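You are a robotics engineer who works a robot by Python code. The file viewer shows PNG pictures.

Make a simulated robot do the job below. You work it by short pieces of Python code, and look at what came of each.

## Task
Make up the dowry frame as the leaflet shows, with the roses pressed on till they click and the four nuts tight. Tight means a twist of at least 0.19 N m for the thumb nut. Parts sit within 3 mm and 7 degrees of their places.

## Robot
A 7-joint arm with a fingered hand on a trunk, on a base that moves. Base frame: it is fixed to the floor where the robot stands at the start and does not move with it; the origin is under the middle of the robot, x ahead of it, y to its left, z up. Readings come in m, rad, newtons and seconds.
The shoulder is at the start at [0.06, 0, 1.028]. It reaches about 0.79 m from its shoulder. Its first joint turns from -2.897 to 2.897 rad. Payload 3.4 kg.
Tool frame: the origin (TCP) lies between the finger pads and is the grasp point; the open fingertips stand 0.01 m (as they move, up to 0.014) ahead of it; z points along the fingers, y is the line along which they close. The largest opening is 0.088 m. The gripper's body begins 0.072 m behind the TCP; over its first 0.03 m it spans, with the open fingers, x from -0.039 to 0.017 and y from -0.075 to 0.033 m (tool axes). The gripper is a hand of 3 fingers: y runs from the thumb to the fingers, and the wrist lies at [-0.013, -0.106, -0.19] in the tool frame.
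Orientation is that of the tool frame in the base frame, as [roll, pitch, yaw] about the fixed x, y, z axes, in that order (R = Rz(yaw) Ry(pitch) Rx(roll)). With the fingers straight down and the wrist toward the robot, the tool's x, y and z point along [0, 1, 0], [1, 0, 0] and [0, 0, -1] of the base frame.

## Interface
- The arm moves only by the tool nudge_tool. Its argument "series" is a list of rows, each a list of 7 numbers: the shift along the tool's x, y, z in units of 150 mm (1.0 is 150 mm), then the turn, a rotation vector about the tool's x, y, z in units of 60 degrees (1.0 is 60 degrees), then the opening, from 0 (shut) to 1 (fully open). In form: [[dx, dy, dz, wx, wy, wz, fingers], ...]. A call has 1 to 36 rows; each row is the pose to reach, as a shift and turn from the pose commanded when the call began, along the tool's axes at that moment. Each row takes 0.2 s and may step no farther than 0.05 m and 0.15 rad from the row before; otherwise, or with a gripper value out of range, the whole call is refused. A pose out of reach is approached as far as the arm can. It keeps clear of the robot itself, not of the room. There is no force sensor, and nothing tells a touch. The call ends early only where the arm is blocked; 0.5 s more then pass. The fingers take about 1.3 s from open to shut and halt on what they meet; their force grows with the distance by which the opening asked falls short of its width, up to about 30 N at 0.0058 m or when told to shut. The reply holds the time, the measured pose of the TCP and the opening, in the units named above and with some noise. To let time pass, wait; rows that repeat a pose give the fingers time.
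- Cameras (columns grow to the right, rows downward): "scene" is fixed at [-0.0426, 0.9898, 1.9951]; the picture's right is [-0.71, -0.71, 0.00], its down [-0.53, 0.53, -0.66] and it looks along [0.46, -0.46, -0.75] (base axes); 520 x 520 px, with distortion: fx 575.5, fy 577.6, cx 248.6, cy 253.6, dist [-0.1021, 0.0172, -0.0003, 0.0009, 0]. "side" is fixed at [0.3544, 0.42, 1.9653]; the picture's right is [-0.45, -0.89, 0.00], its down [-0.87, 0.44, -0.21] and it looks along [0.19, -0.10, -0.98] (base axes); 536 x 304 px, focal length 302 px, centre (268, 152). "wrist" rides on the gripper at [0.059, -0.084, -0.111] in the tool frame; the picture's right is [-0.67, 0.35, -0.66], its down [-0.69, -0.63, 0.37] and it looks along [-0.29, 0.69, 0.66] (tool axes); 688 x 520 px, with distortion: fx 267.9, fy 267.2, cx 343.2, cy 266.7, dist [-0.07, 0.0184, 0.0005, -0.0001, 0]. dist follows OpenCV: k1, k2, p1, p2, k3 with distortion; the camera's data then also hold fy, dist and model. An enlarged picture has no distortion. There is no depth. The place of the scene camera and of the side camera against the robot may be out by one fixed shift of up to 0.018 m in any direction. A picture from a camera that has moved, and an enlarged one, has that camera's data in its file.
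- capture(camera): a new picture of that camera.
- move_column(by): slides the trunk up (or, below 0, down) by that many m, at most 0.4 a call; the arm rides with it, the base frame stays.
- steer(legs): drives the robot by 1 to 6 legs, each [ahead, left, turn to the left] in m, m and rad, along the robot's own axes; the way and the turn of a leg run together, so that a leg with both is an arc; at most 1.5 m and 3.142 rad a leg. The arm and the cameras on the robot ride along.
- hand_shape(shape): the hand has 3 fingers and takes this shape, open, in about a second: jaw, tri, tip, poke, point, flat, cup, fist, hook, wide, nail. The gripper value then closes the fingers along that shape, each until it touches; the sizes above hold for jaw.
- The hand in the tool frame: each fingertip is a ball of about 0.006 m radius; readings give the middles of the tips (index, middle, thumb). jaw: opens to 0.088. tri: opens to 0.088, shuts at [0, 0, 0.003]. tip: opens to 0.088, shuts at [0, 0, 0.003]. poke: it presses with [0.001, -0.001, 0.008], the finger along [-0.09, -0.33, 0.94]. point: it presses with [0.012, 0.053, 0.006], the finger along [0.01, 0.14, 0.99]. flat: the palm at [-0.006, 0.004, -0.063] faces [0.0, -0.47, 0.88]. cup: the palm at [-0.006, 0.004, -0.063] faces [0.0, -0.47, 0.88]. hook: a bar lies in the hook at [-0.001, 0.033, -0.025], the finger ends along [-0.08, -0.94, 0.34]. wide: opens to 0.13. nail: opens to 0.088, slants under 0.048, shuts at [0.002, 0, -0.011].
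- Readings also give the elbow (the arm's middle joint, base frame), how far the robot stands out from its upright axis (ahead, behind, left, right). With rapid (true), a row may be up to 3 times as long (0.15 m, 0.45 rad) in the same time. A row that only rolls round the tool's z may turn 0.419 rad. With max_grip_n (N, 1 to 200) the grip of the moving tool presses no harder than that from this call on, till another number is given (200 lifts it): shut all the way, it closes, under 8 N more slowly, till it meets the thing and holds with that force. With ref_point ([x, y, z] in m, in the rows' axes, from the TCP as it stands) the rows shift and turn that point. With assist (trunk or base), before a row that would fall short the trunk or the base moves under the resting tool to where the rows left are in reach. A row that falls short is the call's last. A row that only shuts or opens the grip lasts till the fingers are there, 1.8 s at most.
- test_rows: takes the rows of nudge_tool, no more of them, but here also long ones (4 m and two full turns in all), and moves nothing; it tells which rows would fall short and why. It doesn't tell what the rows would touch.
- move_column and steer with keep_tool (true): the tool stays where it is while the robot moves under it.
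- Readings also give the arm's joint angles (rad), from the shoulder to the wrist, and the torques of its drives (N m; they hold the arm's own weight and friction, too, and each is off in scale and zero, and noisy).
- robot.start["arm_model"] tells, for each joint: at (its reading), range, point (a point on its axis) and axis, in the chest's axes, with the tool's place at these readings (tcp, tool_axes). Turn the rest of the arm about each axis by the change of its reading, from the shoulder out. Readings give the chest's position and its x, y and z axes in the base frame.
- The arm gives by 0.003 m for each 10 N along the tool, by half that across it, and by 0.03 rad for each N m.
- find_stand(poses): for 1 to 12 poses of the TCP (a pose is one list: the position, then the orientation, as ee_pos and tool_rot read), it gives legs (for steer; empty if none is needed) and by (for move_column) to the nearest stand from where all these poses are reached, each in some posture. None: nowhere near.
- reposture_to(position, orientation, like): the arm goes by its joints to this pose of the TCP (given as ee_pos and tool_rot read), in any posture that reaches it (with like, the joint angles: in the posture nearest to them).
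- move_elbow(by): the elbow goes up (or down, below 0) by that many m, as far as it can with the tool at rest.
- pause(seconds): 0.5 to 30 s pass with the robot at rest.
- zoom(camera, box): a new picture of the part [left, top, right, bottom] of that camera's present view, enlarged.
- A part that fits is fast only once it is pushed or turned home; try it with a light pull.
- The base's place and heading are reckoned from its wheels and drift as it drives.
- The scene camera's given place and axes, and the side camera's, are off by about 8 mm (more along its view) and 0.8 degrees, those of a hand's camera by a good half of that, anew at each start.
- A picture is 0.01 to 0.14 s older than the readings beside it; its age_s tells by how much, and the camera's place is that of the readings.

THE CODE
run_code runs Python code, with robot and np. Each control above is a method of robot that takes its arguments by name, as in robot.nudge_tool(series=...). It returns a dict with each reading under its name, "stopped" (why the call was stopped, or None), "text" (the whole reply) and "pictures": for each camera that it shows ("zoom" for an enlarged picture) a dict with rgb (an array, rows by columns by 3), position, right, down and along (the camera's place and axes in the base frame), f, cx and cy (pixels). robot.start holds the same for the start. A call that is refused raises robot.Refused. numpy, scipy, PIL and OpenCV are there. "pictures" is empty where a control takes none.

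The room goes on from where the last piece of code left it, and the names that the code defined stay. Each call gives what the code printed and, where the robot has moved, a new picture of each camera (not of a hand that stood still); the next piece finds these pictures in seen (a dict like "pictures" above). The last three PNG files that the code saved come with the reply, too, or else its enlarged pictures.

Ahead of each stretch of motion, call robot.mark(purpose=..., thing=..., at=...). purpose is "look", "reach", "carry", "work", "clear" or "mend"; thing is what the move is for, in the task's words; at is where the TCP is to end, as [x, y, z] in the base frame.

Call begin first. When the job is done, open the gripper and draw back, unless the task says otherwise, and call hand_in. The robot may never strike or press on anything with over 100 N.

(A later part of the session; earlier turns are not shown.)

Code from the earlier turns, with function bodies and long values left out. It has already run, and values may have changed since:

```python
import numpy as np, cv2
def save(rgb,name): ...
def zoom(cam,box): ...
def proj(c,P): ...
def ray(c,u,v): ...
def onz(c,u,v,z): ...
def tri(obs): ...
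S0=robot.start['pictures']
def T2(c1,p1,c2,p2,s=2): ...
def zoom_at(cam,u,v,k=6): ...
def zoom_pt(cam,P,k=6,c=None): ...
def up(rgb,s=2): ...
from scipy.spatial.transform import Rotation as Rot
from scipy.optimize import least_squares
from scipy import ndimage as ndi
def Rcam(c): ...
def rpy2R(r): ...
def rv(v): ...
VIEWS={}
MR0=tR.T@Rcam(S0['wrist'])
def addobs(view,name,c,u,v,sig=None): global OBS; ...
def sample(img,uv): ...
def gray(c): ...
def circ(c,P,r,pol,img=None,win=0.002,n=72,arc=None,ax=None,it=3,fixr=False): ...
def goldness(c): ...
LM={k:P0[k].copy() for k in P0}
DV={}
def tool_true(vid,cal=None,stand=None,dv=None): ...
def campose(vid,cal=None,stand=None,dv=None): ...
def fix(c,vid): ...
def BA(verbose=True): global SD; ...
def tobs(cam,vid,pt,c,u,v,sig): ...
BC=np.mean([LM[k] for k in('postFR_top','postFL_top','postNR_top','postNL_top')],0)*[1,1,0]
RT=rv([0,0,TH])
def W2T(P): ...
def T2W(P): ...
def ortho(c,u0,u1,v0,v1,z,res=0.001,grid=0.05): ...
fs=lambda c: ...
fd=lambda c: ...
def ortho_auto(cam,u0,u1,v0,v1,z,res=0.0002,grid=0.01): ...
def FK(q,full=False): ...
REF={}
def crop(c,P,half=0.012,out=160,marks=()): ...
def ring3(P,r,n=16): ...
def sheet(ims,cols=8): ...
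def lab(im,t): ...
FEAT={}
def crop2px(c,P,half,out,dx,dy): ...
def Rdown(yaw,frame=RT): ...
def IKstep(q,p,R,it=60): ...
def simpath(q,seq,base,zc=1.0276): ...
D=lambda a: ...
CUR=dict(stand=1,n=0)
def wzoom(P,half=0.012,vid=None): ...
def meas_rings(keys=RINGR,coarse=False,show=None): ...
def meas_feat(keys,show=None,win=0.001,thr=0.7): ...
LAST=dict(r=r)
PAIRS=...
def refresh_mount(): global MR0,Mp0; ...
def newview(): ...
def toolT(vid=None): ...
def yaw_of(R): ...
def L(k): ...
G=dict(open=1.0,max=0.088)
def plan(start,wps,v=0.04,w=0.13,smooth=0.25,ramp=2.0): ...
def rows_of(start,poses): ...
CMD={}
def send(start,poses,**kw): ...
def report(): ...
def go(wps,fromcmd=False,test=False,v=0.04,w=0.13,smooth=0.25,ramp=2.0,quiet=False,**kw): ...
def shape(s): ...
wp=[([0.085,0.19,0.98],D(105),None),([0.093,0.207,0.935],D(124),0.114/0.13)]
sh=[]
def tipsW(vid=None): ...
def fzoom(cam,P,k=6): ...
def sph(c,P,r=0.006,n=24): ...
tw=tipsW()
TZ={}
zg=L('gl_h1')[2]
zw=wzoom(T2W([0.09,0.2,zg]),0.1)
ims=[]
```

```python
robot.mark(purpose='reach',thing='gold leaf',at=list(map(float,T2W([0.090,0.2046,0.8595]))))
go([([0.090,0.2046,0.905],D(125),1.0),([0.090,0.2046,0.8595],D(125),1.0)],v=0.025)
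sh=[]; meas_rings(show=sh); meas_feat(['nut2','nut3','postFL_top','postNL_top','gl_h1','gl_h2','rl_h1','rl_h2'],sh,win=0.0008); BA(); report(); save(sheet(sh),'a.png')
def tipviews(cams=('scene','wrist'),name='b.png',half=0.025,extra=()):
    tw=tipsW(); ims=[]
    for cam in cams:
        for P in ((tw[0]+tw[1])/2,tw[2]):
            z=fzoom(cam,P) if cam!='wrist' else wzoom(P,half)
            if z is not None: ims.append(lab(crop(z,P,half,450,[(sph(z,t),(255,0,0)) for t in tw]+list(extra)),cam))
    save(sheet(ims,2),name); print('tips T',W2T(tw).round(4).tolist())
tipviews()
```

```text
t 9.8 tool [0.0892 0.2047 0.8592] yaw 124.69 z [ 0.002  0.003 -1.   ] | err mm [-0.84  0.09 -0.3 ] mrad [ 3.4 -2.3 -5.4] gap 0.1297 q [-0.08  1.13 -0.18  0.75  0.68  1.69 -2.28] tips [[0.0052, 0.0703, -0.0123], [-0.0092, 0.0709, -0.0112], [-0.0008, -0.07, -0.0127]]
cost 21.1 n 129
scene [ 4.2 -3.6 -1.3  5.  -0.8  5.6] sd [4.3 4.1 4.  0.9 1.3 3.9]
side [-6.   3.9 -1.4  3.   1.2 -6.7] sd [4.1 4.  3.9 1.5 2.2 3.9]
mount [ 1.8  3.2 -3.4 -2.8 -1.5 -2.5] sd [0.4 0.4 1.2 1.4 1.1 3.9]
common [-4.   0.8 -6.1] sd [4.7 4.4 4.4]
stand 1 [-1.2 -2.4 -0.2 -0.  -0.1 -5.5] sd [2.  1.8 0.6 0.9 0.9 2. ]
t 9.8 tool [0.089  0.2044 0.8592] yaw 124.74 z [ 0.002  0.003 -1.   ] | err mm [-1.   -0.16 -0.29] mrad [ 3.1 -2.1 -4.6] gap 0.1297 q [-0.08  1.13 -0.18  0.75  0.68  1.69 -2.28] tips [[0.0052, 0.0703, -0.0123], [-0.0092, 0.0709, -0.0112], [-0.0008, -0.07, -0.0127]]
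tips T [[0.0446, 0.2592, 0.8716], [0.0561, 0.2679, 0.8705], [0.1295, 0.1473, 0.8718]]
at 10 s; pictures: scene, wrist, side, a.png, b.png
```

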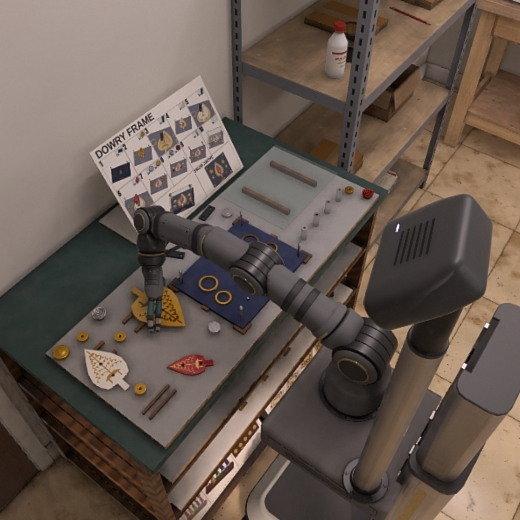

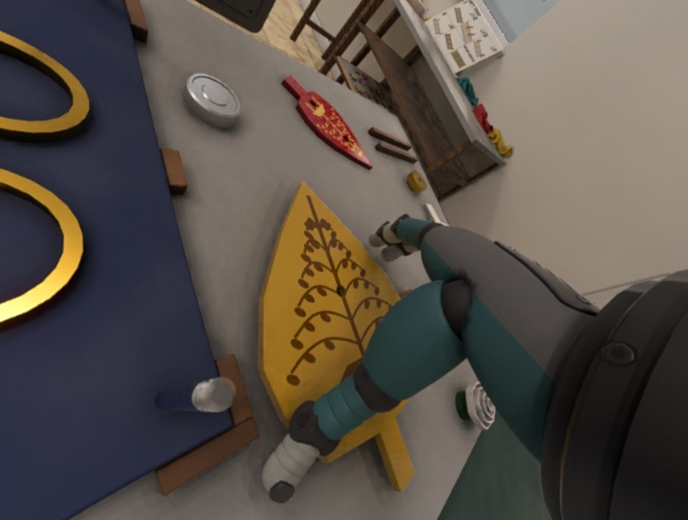

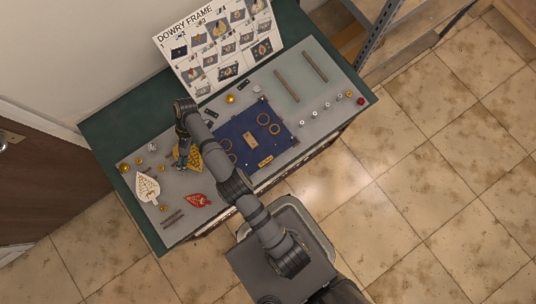

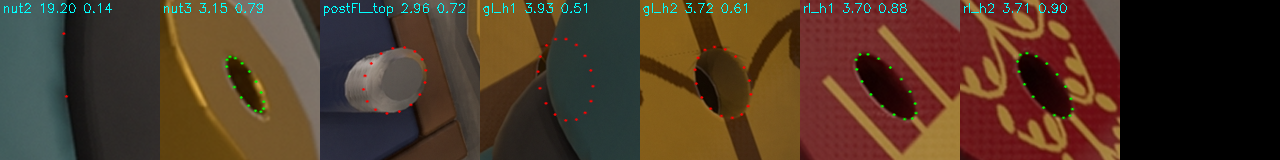

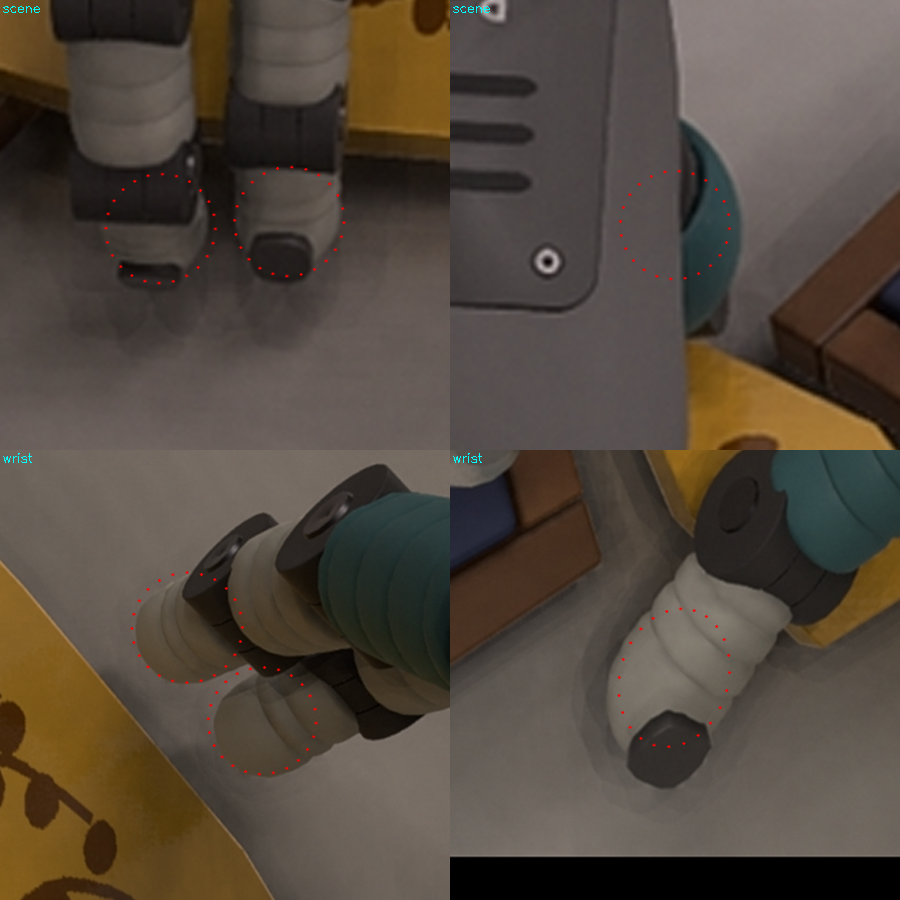

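```python
def grip(o,force=None,rows=1):
    kw={} if force is None else dict(max_grip_n=force)
    r=robot.nudge_tool(series=[[0,0,0,0,0,0,float(o)]]*rows,**kw); LAST.update(r=r,used=False); G['open']=o
    if r['stopped']: print('STOPPED',r['stopped'])
    newview(); report(); return r
r=grip(0.0,12); print(r['text'])
sh=[]; meas_rings(show=sh); meas_feat(['nut3','rl_h1','rl_h2'],sh,win=0.0008); BA(False)
tipviews()
zw=wzoom(T2W([0.09,0.2,0.8688]),0.1); save(ortho(zw,-0.01,0.2,0.1,0.31,L('gl_h1')[2],0.0002,0.01),'a.png')
```

```text
t 11.3 tool [0.0895 0.2043 0.8615] yaw 124.75 z [ 0.003  0.002 -1.   ] | err mm [-0.46 -0.25  1.95] mrad [ 1.8 -2.8 -4.4] gap 0.1086 q [-0.08  1.13 -0.18  0.75  0.68  1.69 -2.28] tips [[0.005, 0.0584, -0.0035], [-0.0086, 0.0571, -0.0012], [0.0014, -0.0629, -0.0057]]
t: 11.3
ee_pos: [0.6832, 0.5806, 0.8599]
tool_rot: [-3.142, 0.003, -2.372]
finger_gap: 0.1086
shape: wide
fingertips: [[0.005, 0.0584, -0.0035], [-0.0086, 0.0571, -0.0012], [0.0014, -0.0629, -0.0057]]
joint angles: [-0.082, 1.129, -0.183, 0.749, 0.675, 1.691, -2.283]
joint torques: [0.83, -12.39, -1.05, -3.71, -0.08, -0.15, -0.08]
elbow: [0.4611, 0.4737, 1.1076]
joints allow a turn about the tool's z of: [4.363, -0.175]
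trunk travel left (down, up): [-0.501, 0.089]
robot x, y, heading: [0.1585, 0.4137, 0.155]
stands out: [0.667, 0.257, 0.271, 0.27]
chest position: [0.1571, 0.413, 1.0272]
chest axes: [[0.988, 0.1543, 0.0002], [-0.1543, 0.988, -0.0006], [-0.0003, 0.0006, 1.0]]
tips T [[0.0518, 0.2492, 0.8648], [0.0637, 0.2559, 0.8626], [0.124, 0.1516, 0.867]]
at 11 s; pictures: scene, wrist, side, b.png, a.png
```

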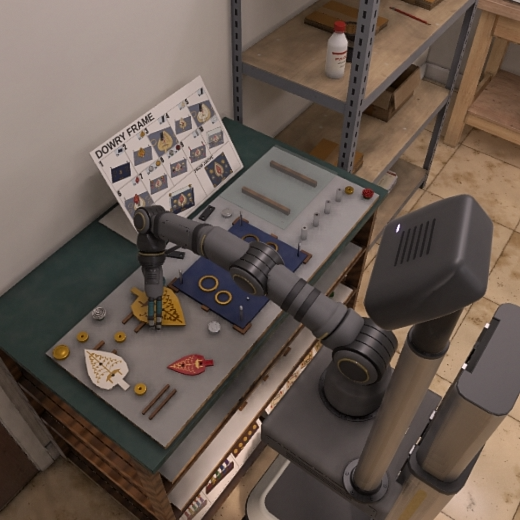

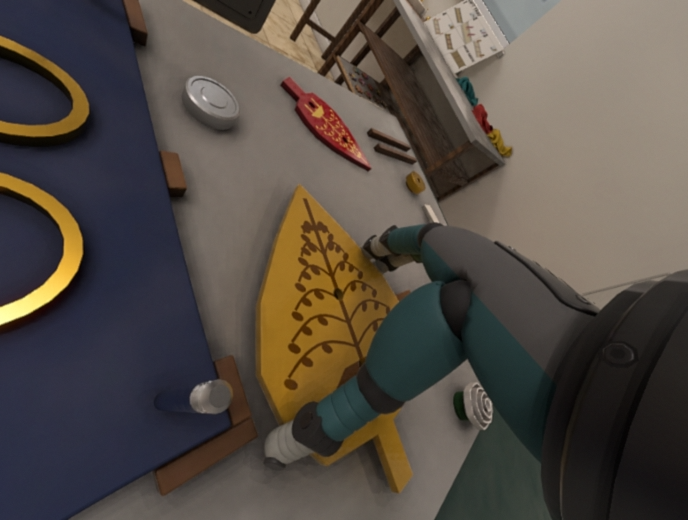

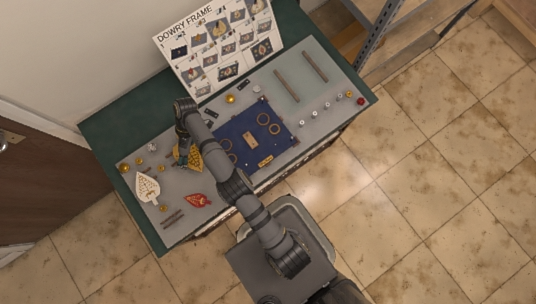

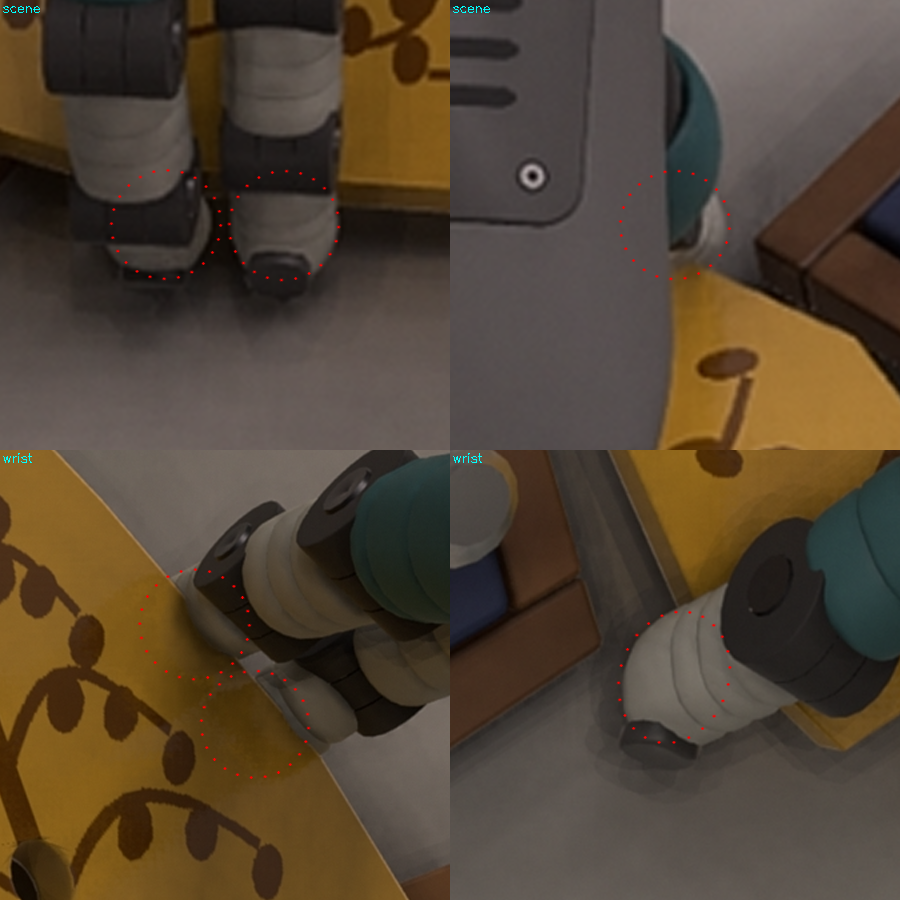

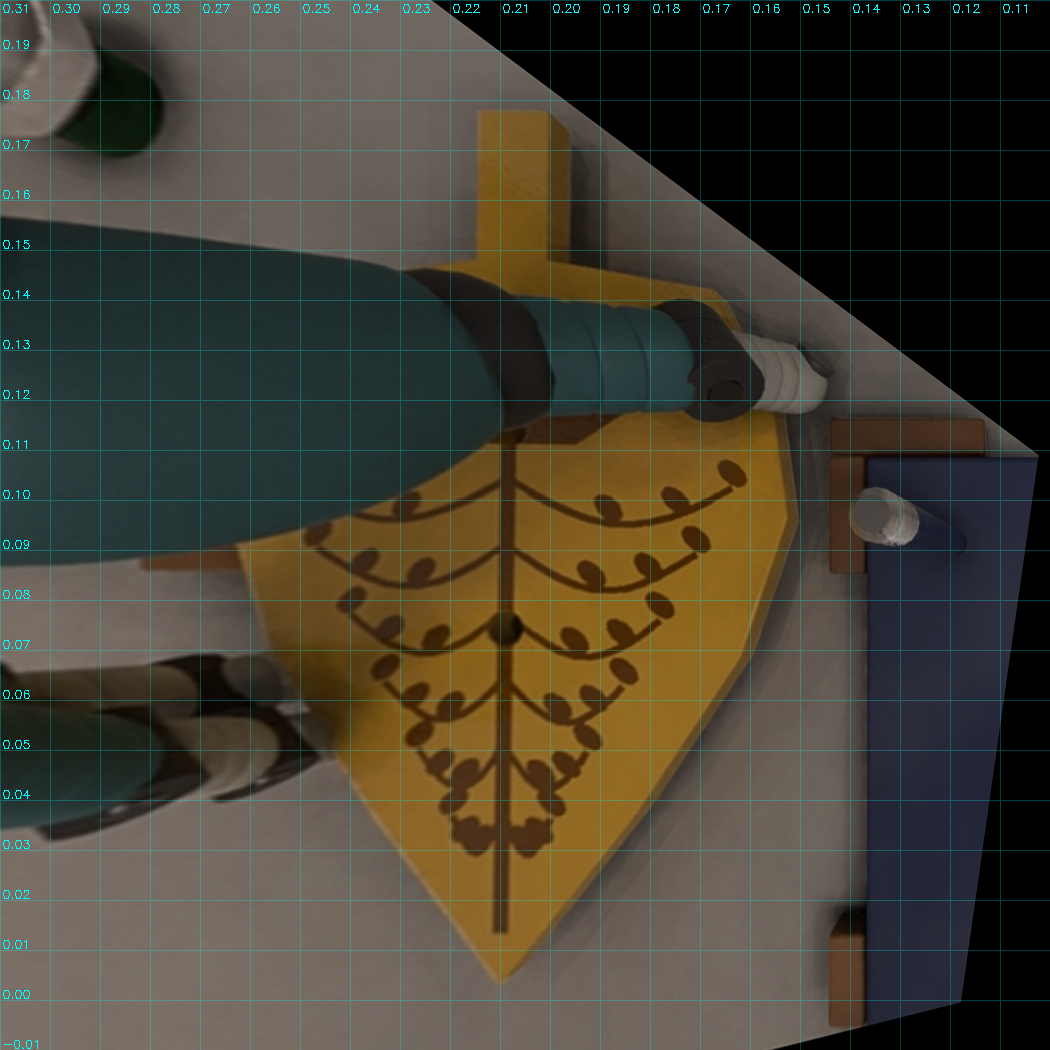

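```python
def leaf_frame(h1,h2,nrm=(0,0,1)):
    ex=np.array(h2)-np.array(h1); ex/=np.linalg.norm(ex); ey=np.cross(nrm,ex); ey/=np.linalg.norm(ey); return (np.array(h1)+np.array(h2))/2,np.stack([ex,ey,np.cross(ex,ey)],1)
def rect(c,pose,ext,res):
    xs=np.arange(ext[0],ext[1],res); ys=np.arange(ext[2],ext[3],res); X,Y=np.meshgrid(xs,ys)
    P=pose[0]+X[...,None]*pose[1][:,0]+Y[...,None]*pose[1][:,1]; uv=proj(c,P.reshape(-1,3)).reshape(*X.shape,2).astype(np.float32)-0.5
    return cv2.remap(c['rgb'],uv[...,0],uv[...,1],cv2.INTER_CUBIC)
def hp(im,res): 
    g=np.log(im[...,:2].astype(np.float32).mean(2)+8); return ndi.gaussian_filter(g,0.0002/res)-ndi.gaussian_filter(g,0.002/res)
def make_tmpl(c,pose,ext,poly,res=0.00015,half=0.005,step=0.006):
    im=rect(c,pose,ext,res); H=hp(im,res); h=int(half/res); pts_=[]
    for x in np.arange(ext[0]+half,ext[1]-half,step):
        for y in np.arange(ext[2]+half,ext[3]-half,step):
            if cv2.pointPolygonTest(np.array(poly,np.float32),(float(x),float(y)),True)<half*1.1: continue
            if min(np.hypot(x-0.02,y),np.hypot(x+0.02,y))<half+0.004: continue
            i=int(round((y-ext[2])/res));j=int(round((x-ext[0])/res)); Pt=H[i-h:i+h+1,j-h:j+h+1]
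            if Pt.shape!=(2*h+1,2*h+1): continue
            gy,gx=np.gradient(Pt); ev=np.linalg.eigvalsh([[np.sum(gx*gx),np.sum(gx*gy)],[np.sum(gx*gy),np.sum(gy*gy)]]); pts_.append((ev[0],i,j,Pt))
    m=max(p[0] for p in pts_); return dict(im=im,ext=ext,res=res,h=h,patches=[p[1:] for p in pts_ if p[0]>0.12*m])
def matches(c,T,pose,search,thr=0.75):
    res,ext,h=T['res'],T['ext'],T['h']; s=int(search/res); H=np.pad(hp(rect(c,pose,ext,res),res),s); A=[];B=[]
    for i,j,Pt in T['patches']:
        W=H[i-h:i+h+1+2*s,j-h:j+h+1+2*s]; M=cv2.matchTemplate(W,Pt,cv2.TM_CCOEFF_NORMED); a,b=np.unravel_index(M.argmax(),M.shape)
        if M[a,b]<thr or a in(0,2*s) or b in(0,2*s): continue
        da=0.5*(M[a-1,b]-M[a+1,b])/(M[a-1,b]-2*M[a,b]+M[a+1,b]); db=0.5*(M[a,b-1]-M[a,b+1])/(M[a,b-1]-2*M[a,b]+M[a,b+1])
        x=ext[0]+j*res;y=ext[2]+i*res; A.append([x,y,0]); B.append(pose[0]+pose[1]@[x+(b-s+db)*res,y+(a-s+da)*res,0])
    return np.array(A).reshape(-1,3),(proj(c,B) if len(B) else np.zeros((0,2)))
def track(cs,T,pose,search=(0.006,0.002,0.001),verbose=True):
    cs=cs if isinstance(cs,list) else [cs]
    for s in search:
        Ms=[(c,*matches(c,T,pose,s,0.65 if s>0.003 else 0.75)) for c in cs]; Ms=[m for m in Ms if len(m[1])]; p0,R0=pose
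        def res(x): return np.concatenate([((proj(c,p0+x[:3]+A@(rv(x[3:])@R0).T)-uv)*((p0-c['position'])@c['along'])/c['f']).ravel() for c,A,uv in Ms])
        f=least_squares(res,np.zeros(6),loss='soft_l1',f_scale=0.0003,x_scale=[1e-3]*3+[1e-2]*3); f=least_squares(res,f.x,loss='cauchy',f_scale=0.0001,x_scale=[1e-3]*3+[1e-2]*3)
        pose=(p0+f.x[:3],rv(f.x[3:])@R0)
    if verbose: print('track n',[len(m[1]) for m in Ms],'of',len(T['patches']),'med err mm',round(np.median(np.abs(f.fun))*1000,3))
    return pose
def inhand(pose,vid=None): p,R=tool_true(vid or CUR['vid']); return R.T@(pose[0]-p),R.T@pose[1]
def fromhand(ih,vid=None): p,R=tool_true(vid or CUR['vid']); return p+R@ih[0],R@ih[1]
def showpose(n,pose): 
    R=RT.T@pose[1]; print(n,W2T(pose[0]).round(4),'axis',round(np.degrees(np.arctan2(R[1,0],R[0,0])),2),'normal',R[:,2].round(3))
gpose0=leaf_frame(LM['gl_h1'],LM['gl_h2'])
half=[(-0.048,0.04),(-0.025,0.053),(-0.003,0.056),(0.026,0.047),(0.06,0.025),(0.092,0)]
gpoly=half+[(x,-y) for x,y in half[-2::-1]]
TG=make_tmpl(fix(REF['scene','gl_h2'],'scene'),gpose0,(-0.09,0.1,-0.062,0.062),gpoly)
gp=track(zw,TG,gpose0); showpose('before',gpose0); showpose('gripped',gp); ih=inhand(gp); print(ih[0].round(4))
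robot.mark(purpose='carry',thing='gold leaf',at=list(map(float,T2W([0.0015,0.0032,0.868]))))
go([([0.0895,0.2046,0.895],D(125),0.0)],v=0.015,fromcmd=True)
gp=fromhand(ih); gp=track([wzoom(gp[0],0.1),fzoom('scene',gp[0])],TG,gp); showpose('lifted',gp); ih2=inhand(gp); print(ih2[0].round(4),Rot.from_matrix(ih2[1]@ih[1].T).as_rotvec().round(3))
tipviews()
```

```text
track n [112] of 132 med err mm 0.01
before [0.0932 0.2094 0.8691] axis 178.05 normal [ 0. -0.  1.]
gripped [0.0945 0.2085 0.8692] axis 178.7 normal [-0.001 -0.001  1.   ]
[-0.0069  0.0007 -0.0078]
t 12.7 tool [0.0902 0.2045 0.8969] yaw 124.87 z [ 0.004  0.003 -1.   ] | err mm [ 0.73 -0.11  1.95] mrad [ 2.9 -4.1 -2.3] gap 0.0803 q [-0.08  1.09 -0.18  0.71  0.67  1.76 -2.24] tips [[0.0051, 0.0391, 0.0024], [-0.0091, 0.0444, 0.0035], [-0.0007, -0.0498, 0.0009]]
track n [28] of 132 med err mm 0.094
lifted [0.0032 0.2919 1.0567] axis 178.42 normal [0.255 0.052 0.966]
[ 0.0206  0.1215 -0.1599] [-0.104  0.245 -0.001]
tips T [[0.0637, 0.2337, 0.8945], [0.0723, 0.2461, 0.8935], [0.1193, 0.164, 0.8961]]
at 15 s; pictures: scene, wrist, side, b.png
```

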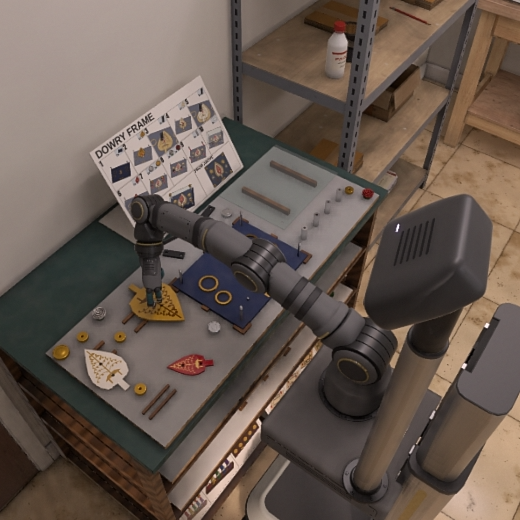

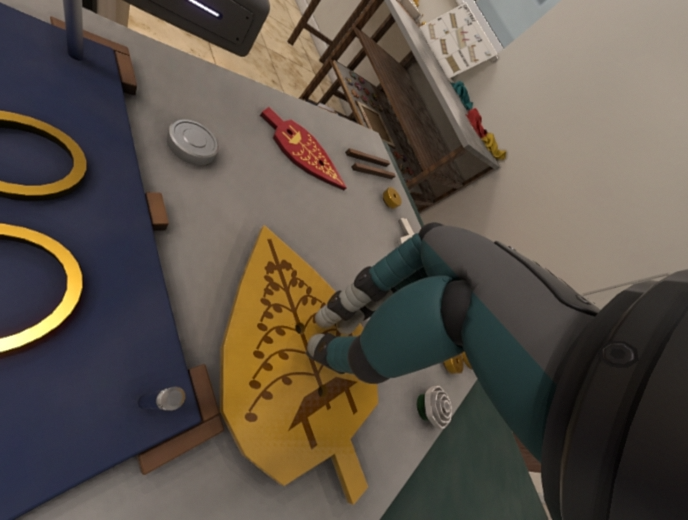

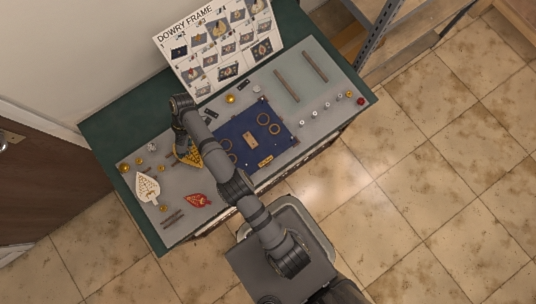

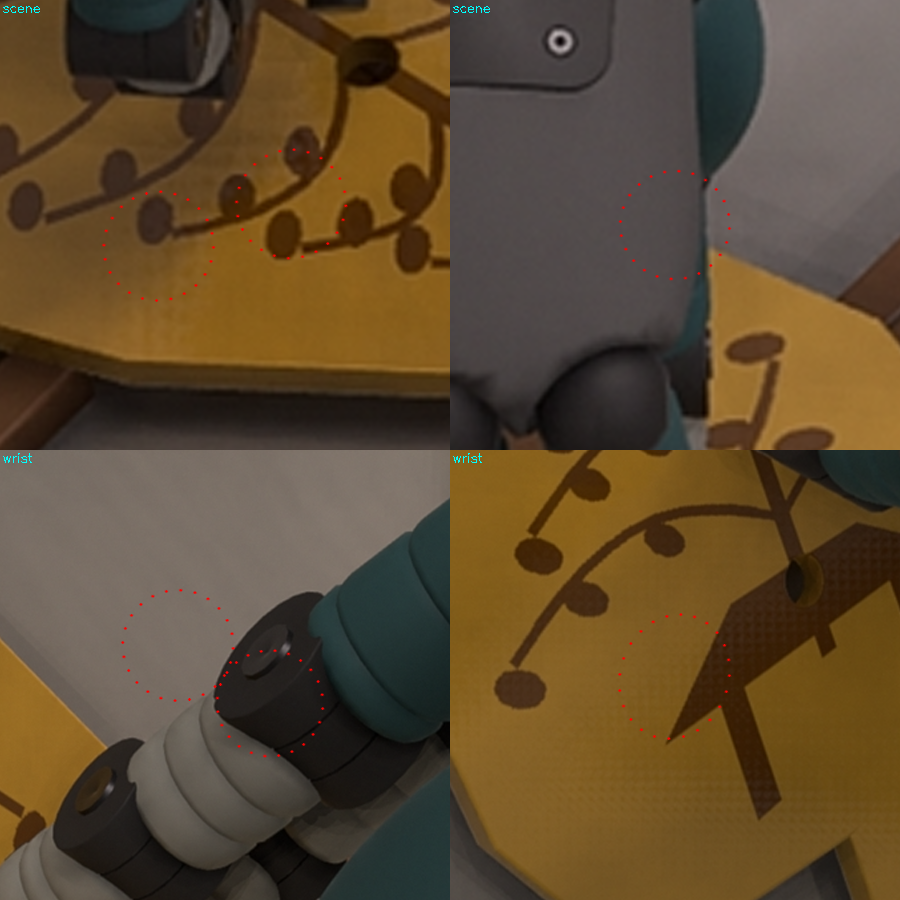

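```python
sh=[]; meas_rings(show=sh); meas_feat(['nut3','rl_h1','rl_h2','postNL_top'],sh,win=0.0008); BA(False)
zw=wzoom(gpose0[0],0.1); zs_=fzoom('scene',gpose0[0])
gp=track([zw,zs_],TG,gpose0,search=(0.012,0.003,0.001)); showpose('now',gp)
save(ortho(zw,-0.01,0.2,0.1,0.31,gp[0][2],0.0002,0.01),'a.png'); save(up(zs_['rgb']),'b.png')
zf=wzoom(tool_true(CUR['vid'])[0],0.04); save(up(zf['rgb']),'c.png')
```

```text
track n [10, 2] of 132 med err mm 0.147
now [0.0978 0.2031 0.8747] axis 172.18 normal [-0.233  0.167  0.958]
at 15 s; pictures: a.png, b.png, c.png
```

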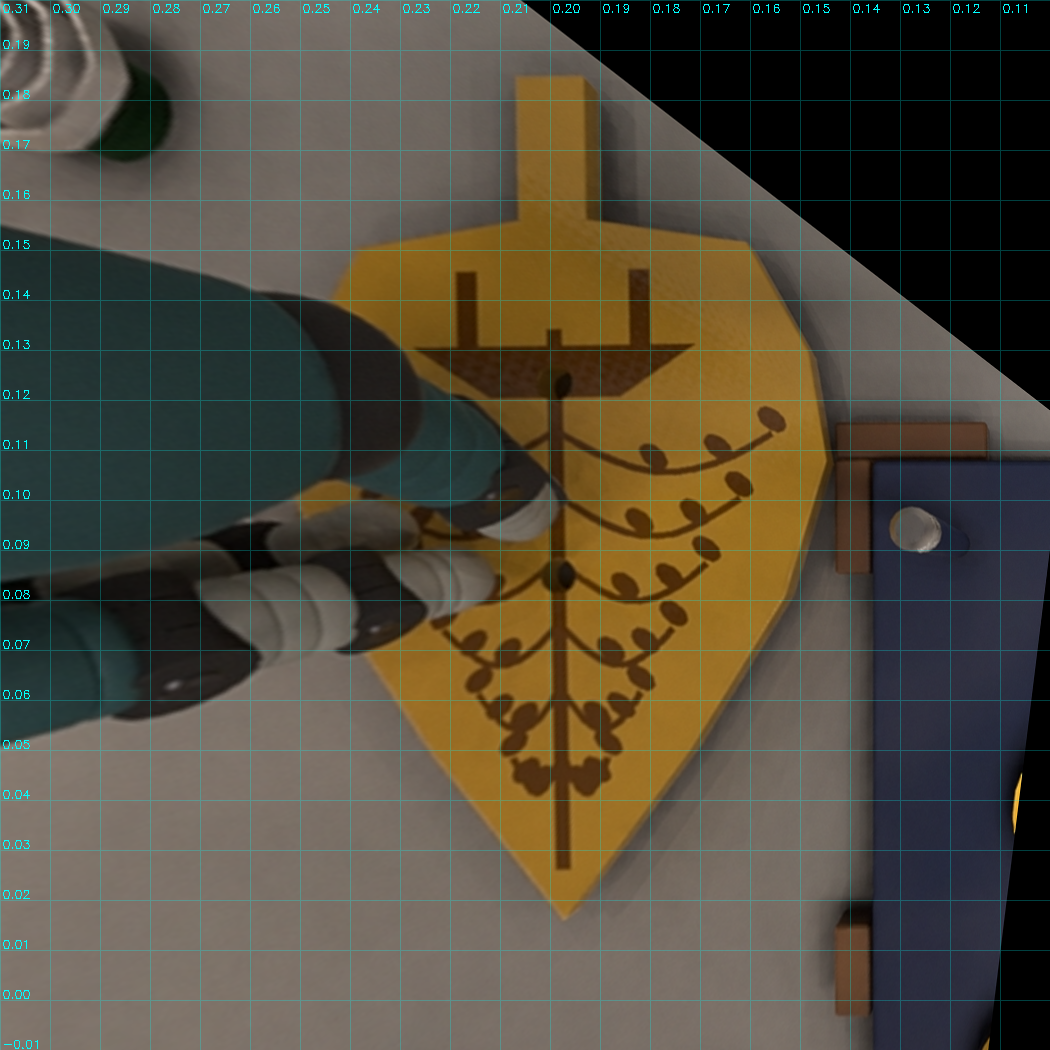

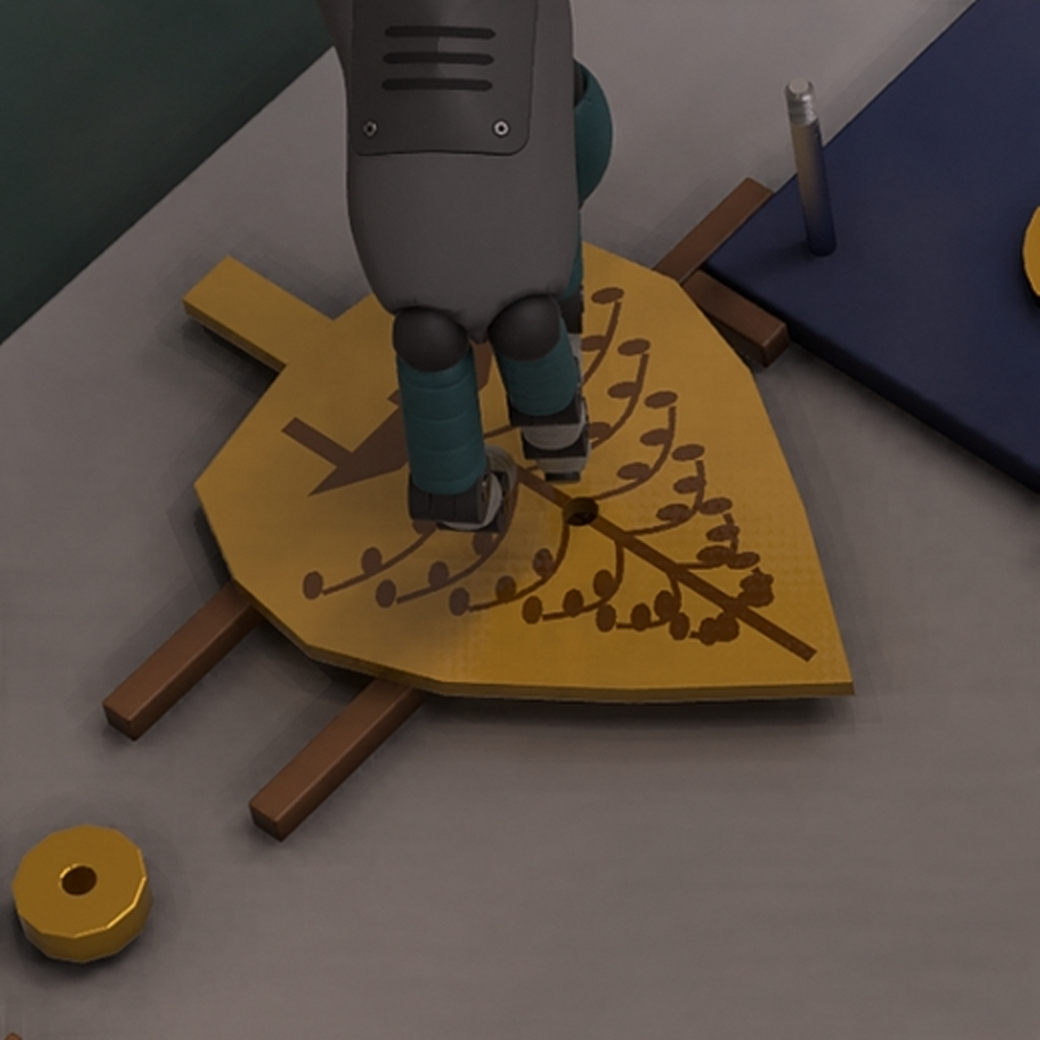

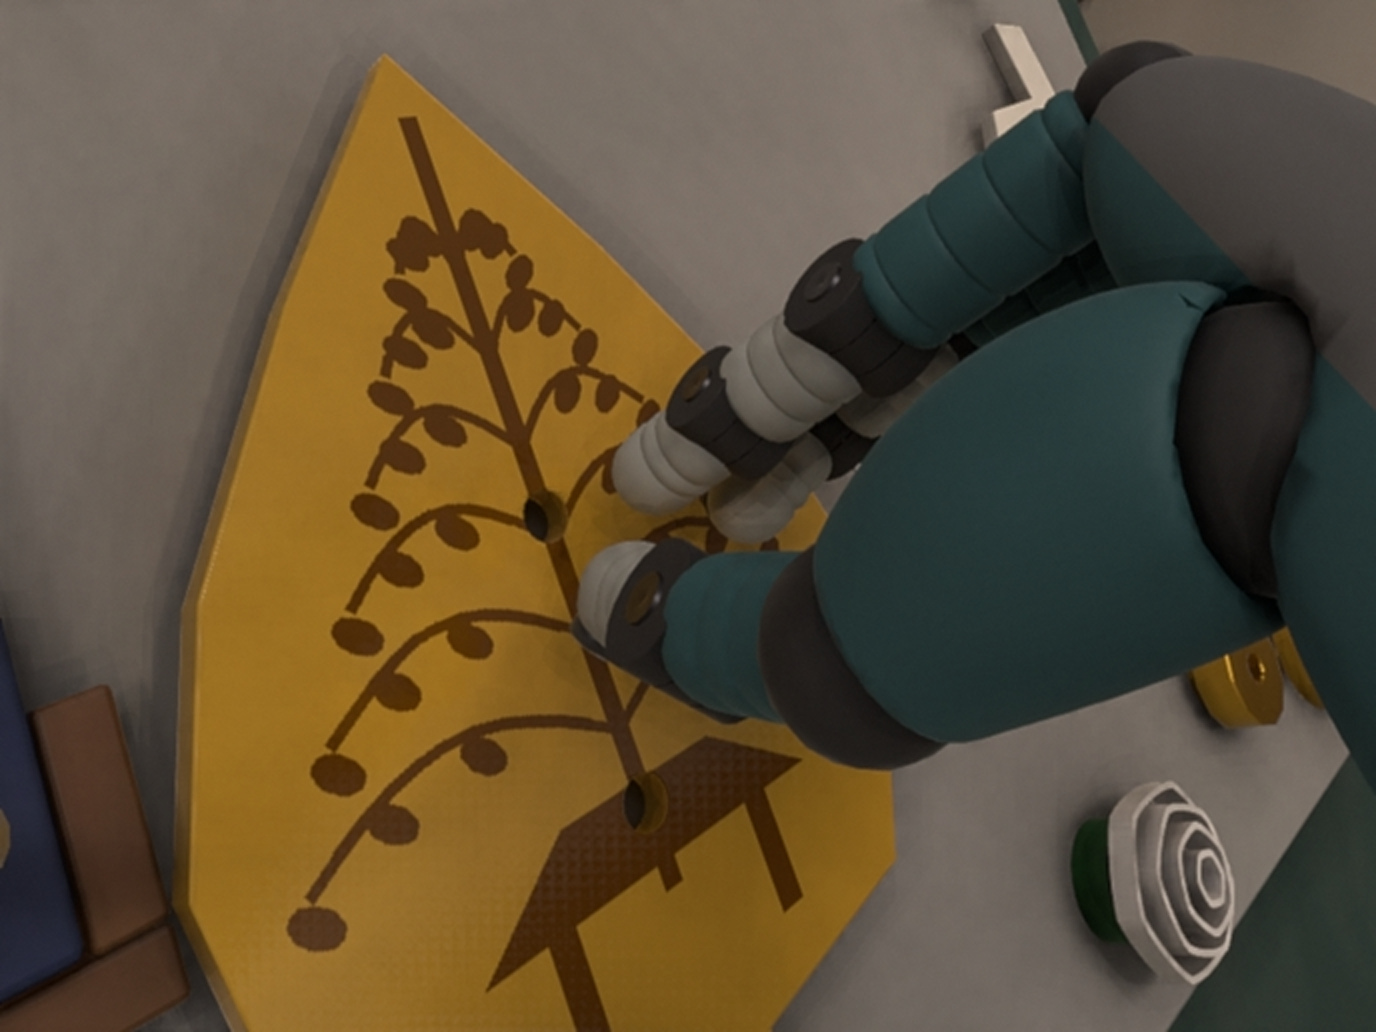

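```python
zg=L('gl_h1')[2]
h1=onz(zw,*proj(zw,T2W([0.1228,0.199,0.8747]))[0],zg); h2=onz(zw,*proj(zw,T2W([0.085,0.1985,0.8747]))[0],zg)
gp=track([zw,zs_],TG,leaf_frame(h1,h2),search=(0.004,0.002,0.001)); showpose('now',gp)
def tilt(R,deg,toward):
    "lean the fingers toward the horizontal direction 'toward' (deg, table frame)"
    a=np.radians(toward); return rv(np.radians(deg)*np.array([np.sin(a),-np.cos(a),0]))@R
def onpose(pose,xyz): return W2T(pose[0]+pose[1]@np.array(xyz,float))
print('stem',onpose(gp,[-0.053,0,0]),onpose(gp,[-0.083,0,0]))
ax=np.degrees(np.arctan2(*(RT.T@gp[1])[[1,0],0]))%360
Rg=tilt(D(ax-90),6,ax-180); print(Rg.round(3))
pg=onpose(gp,[-0.0672,0,-0.003])-Rg@[0,0,0.003]; print(pg)
go([(pg+[0,0,0.03],Rg,0.4),(pg,Rg,0.4)],test=True);
```

```text
track n [98, 101] of 132 med err mm 0.036
now [0.1049 0.2023 0.8696] axis -179.36 normal [-0.001 -0.003  1.   ]
stem [0.15792885 0.20286561 0.86968652] [0.18792693 0.20320288 0.86972929]
[[-0.994 -0.011  0.105]
 [-0.011  1.     0.001]
 [-0.105 -0.    -0.995]]
[0.17181855 0.20303035 0.86969034]
7 every row is in reach
fingertips at the last pose, as now bent (base frame): [[0.759, 0.595, 0.863], [0.772, 0.603, 0.866], [0.767, 0.58, 0.865]]
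at 15 s; pictures: scene, wrist, side
```

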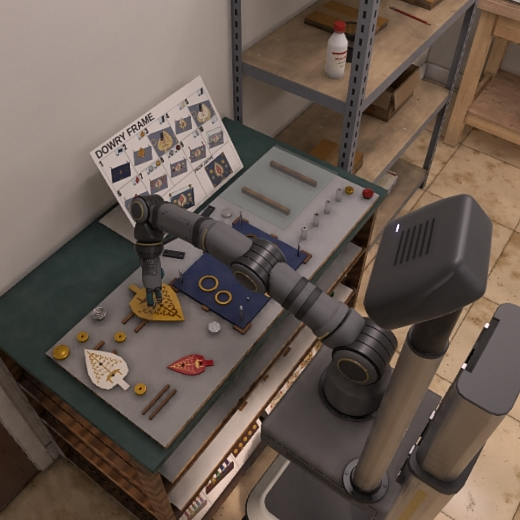

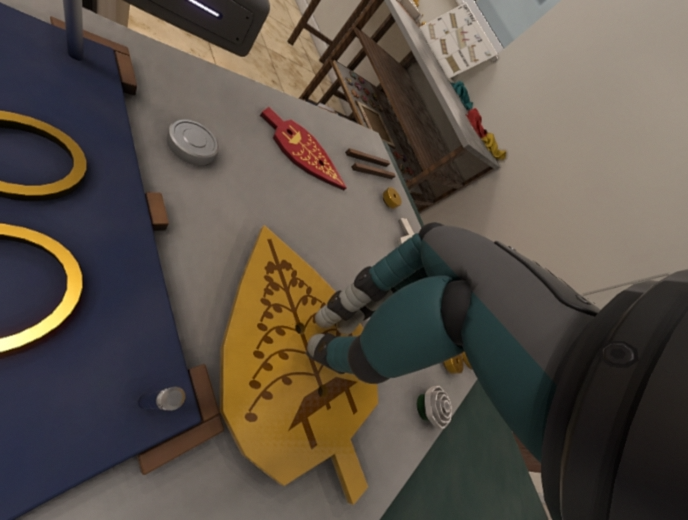

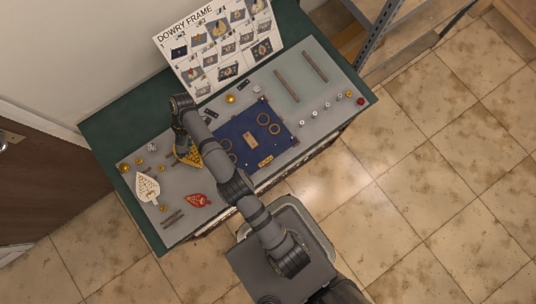

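```python
robot.mark(purpose='mend',thing='gold leaf',at=list(map(float,T2W(pg))))
shape('jaw'); newview()
go([(pg+[0,0,0.028],Rg,0.34),(pg,Rg,0.34)],v=0.025)
sh=[]; meas_rings(show=sh); meas_feat(['nut2','nut3','rl_h1','rl_h2','postNL_top','postFL_top'],sh,win=0.0008); BA(); report()
zw=wzoom(gp[0]+T2W([0.03,0,0])-BC,0.1); gp=track([zw,fzoom('scene',gp[0])],TG,gp,search=(0.002,0.001)); showpose('now',gp)
print('stem',onpose(gp,[-0.053,0,0]),onpose(gp,[-0.083,0,0]))
tipviews()
```

```text
jaw 0.0808 [[0.005, 0.0461, 0.0035], [-0.0092, 0.0456, 0.0056], [-0.0004, -0.048, 0.002]]
t 18.3 tool [0.1696 0.2036 0.8676] yaw 90.67 z [ 0.103  0.002 -0.995] | err mm [-2.18  0.6  -2.09] mrad [0.5 1.8 0.5] gap 0.0299 q [-0.02  1.18 -0.16  0.64  0.82  1.36 -1.86] tips [[0.0051, 0.0198, 0.0027], [-0.0094, 0.0208, 0.0035], [-0.0005, -0.022, 0.0022]]
cost 26.7 n 137
scene [ 4.  -5.1 -1.8  5.  -0.7  7.9] sd [4.3 4.1 3.9 0.9 1.3 3.7]
side [-5.9  4.5 -1.8  3.2  1.3 -4.3] sd [4.1 4.  3.9 1.5 2.2 3.7]
mount [ 1.6  3.6 -2.9 -2.6 -1.5 -5. ] sd [0.4 0.4 1.1 1.3 1.1 3.6]
common [-4.3 -1.4 -8. ] sd [4.7 4.3 4.3]
stand 1 [-2.8 -3.3 -0.1 -0.  -0.  -5.7] sd [1.9 1.6 0.6 0.8 0.8 2. ]
t 18.3 tool [0.1687 0.2034 0.8674] yaw 90.62 z [ 0.103  0.001 -0.995] | err mm [-3.1   0.32 -2.31] mrad [-0.   1.6 -0.5] gap 0.0299 q [-0.02  1.18 -0.16  0.64  0.82  1.36 -1.86] tips [[0.0051, 0.0198, 0.0027], [-0.0094, 0.0208, 0.0035], [-0.0005, -0.022, 0.0022]]
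track n [10, 6] of 132 med err mm 0.071
now [0.103  0.2026 0.871 ] axis -179.09 normal [-0.022 -0.005  1.   ]
stem [0.15600166 0.2033917  0.87221687] [0.18599028 0.20386805 0.87289217]
tips T [[0.1637, 0.2231, 0.8642], [0.1782, 0.2243, 0.8649], [0.1697, 0.1814, 0.8652]]
at 18 s; pictures: scene, wrist, side, b.png
```

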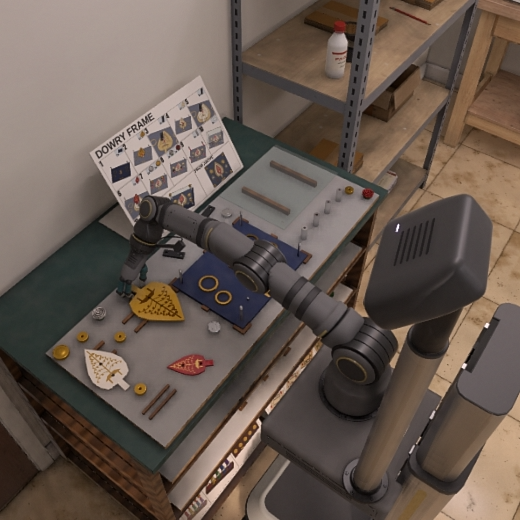

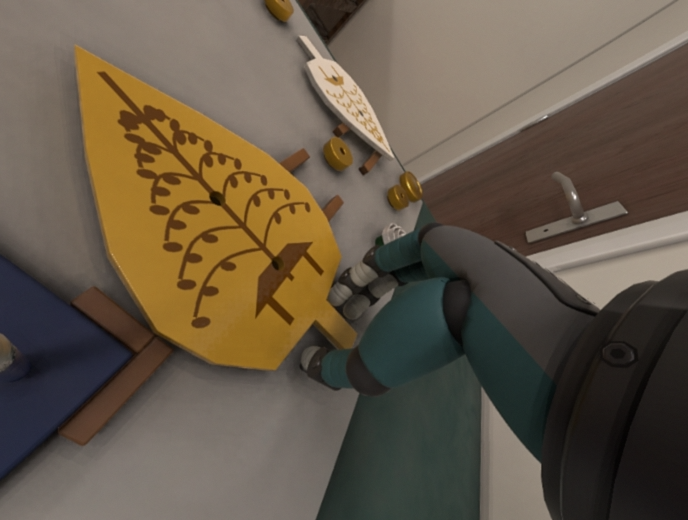

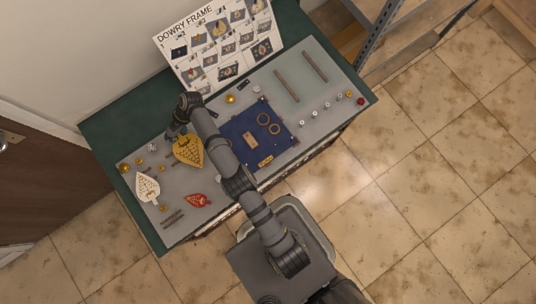

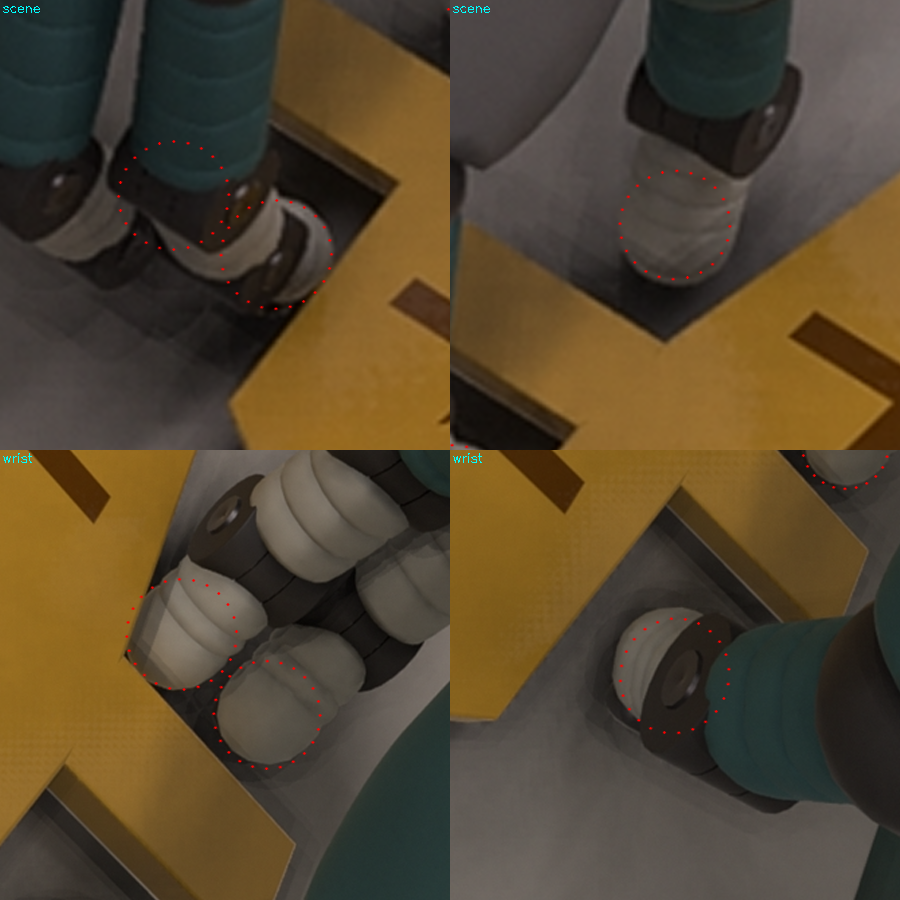

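```python
import time
_nv=newview
def newview():
    prev=None
    for i in range(12):
        c=robot.capture(camera='wrist')['pictures']['wrist']; cur=np.r_[c['position'],c['along'],c['right']]
        if prev is not None and np.abs(cur-prev).max()<0.00011: break
        prev=cur; time.sleep(0.15)
    return _nv()
old=VIEWS[CUR['vid']]['cp']; newview(); print(VIEWS[CUR['vid']]['cp']-old)
for v in VIEWS:
    if v in DV: print(v,(DV[v]*1000).round(2))
sh=[]; meas_rings(show=sh); meas_feat(['nut1','nut2','nut3','wl_h1','wl_h2','postFL_top'],sh,win=0.0008); BA(False); report(); save(sheet(sh),'a.png')
g0=leaf_frame(T2W([0.1235,0.202,0.8695]),T2W([0.0835,0.2015,0.8695]))
zw=wzoom(g0[0],0.1); gp=track([zw,fzoom('scene',g0[0])],TG,g0); showpose('now',gp)
print('stem',onpose(gp,[-0.053,0,0]),onpose(gp,[-0.083,0,0])); print(W2T(tipsW()))
print([(np.round((tR.T@(cp-tp))*1000,1),np.round(Rot.from_matrix(tR.T@cR@MR0.T).as_rotvec()*1000,1)) for tp,tR,cp,cR in PAIRS])
```

```text
[0. 0. 0.]
w0 [ 0.01  0.    0.05  0.15 -0.25 -0.12]
w2 [-0.06  0.13  0.05  0.66  0.05  0.29]
w3 [ 0.41  0.17  0.19  0.72 -0.55 -0.6 ]
w4 [-0.1  -0.21  0.31  0.13  0.78  0.12]
w5 [-0.21 -0.07  0.14  0.84  0.1   0.84]
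w6 [-0.46  0.07 -0.43 -1.09 -0.64  0.18]
w8 [ 0.42 -0.09 -0.29 -0.44 -0.34 -0.54]
t 18.3 tool [0.1681 0.2033 0.8675] yaw 90.6 z [ 0.103  0.001 -0.995] | err mm [-3.74  0.28 -2.2 ] mrad [ 0.1  1.7 -0.8] gap 0.0299 q [-0.02  1.18 -0.16  0.64  0.82  1.36 -1.86] tips [[0.0051, 0.0198, 0.0027], [-0.0094, 0.0208, 0.0035], [-0.0005, -0.022, 0.0022]]
track n [130, 132] of 132 med err mm 0.075
now [0.1022 0.2023 0.8696] axis -179.34 normal [0.005 0.    1.   ]
stem [0.15517205 0.20290073 0.86935015] [0.18516973 0.20324686 0.86921178]
[[0.16308245 0.22305943 0.86428468]
 [0.17757667 0.22421018 0.86497989]
 [0.1690359  0.18131896 0.86535191]]
[(array([  59.7,  -83.8, -110. ]), array([ 1.8, -1. ,  1.9])), (array([  59.5,  -84.1, -108.7]), array([-1.8, -0.2, -0.7])), (array([  57.2,  -84.9, -110.4]), array([-0.1,  1.2, -1.2])), (array([  59.1,  -83.4, -109.8]), array([ 0.1, -0.8,  1.3])), (array([  58.5,  -84.8, -111.4]), array([ 0.4, -0.3,  0.5])), (array([  58.4,  -85.2, -110.1]), array([ 0.4, -2. , -1.3])), (array([  58.4,  -85.1, -110.1]), array([ 1.5, -2. , -1.4])), (array([  59. ,  -83.3, -111.3]), array([1.2, 0.2, 1.5]))]
at 18 s; pictures: a.png
```

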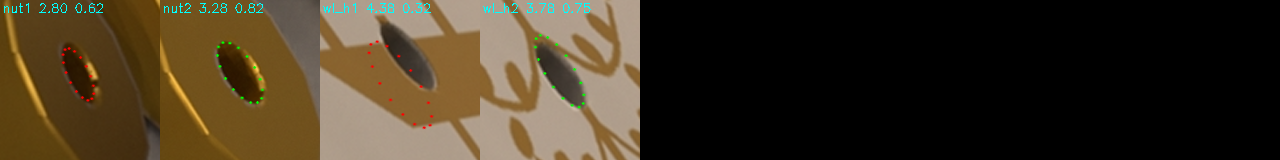

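```python
def rel(dp,o=None,dR=None,**kw):
    "move from the commanded pose by dp (table axes)"
    return go([(CMD['p']+np.array(dp,float),CMD['R'] if dR is None else dR@CMD['R'],o)],fromcmd=True,**kw)
st=(CMD['p'],CMD['R'],G['open']); p1=CMD['p']+[0.0005,0,0.0016]
send(st,[(p1,CMD['R'],0.25),(p1,CMD['R'],0.0)],max_grip_n=25); newview(); report()
zw=wzoom(gp[0],0.1); gp=track([zw,fzoom('scene',gp[0])],TG,gp); showpose('gripped',gp); ih=inhand(gp)
tipviews()
```

```text
t 20.0 tool [0.1679 0.2047 0.8693] yaw 90.7 z [ 0.103  0.001 -0.995] | err mm [-4.44  1.71 -1.98] mrad [0.1 1.3 0.9] gap 0.0086 q [-0.02  1.18 -0.16  0.64  0.82  1.36 -1.86] tips [[0.0075, 0.0083, 0.0034], [-0.0079, 0.0084, 0.0025], [0.0014, -0.013, 0.002]]
track n [116, 132] of 132 med err mm 0.119
gripped [0.1014 0.1997 0.8703] axis -178.3 normal [ 0.004 -0.001  1.   ]
tips T [[0.1607, 0.213, 0.8652], [0.1759, 0.2132, 0.8676], [0.1669, 0.1917, 0.8672]]
at 20 s; pictures: scene, wrist, side, b.png
```

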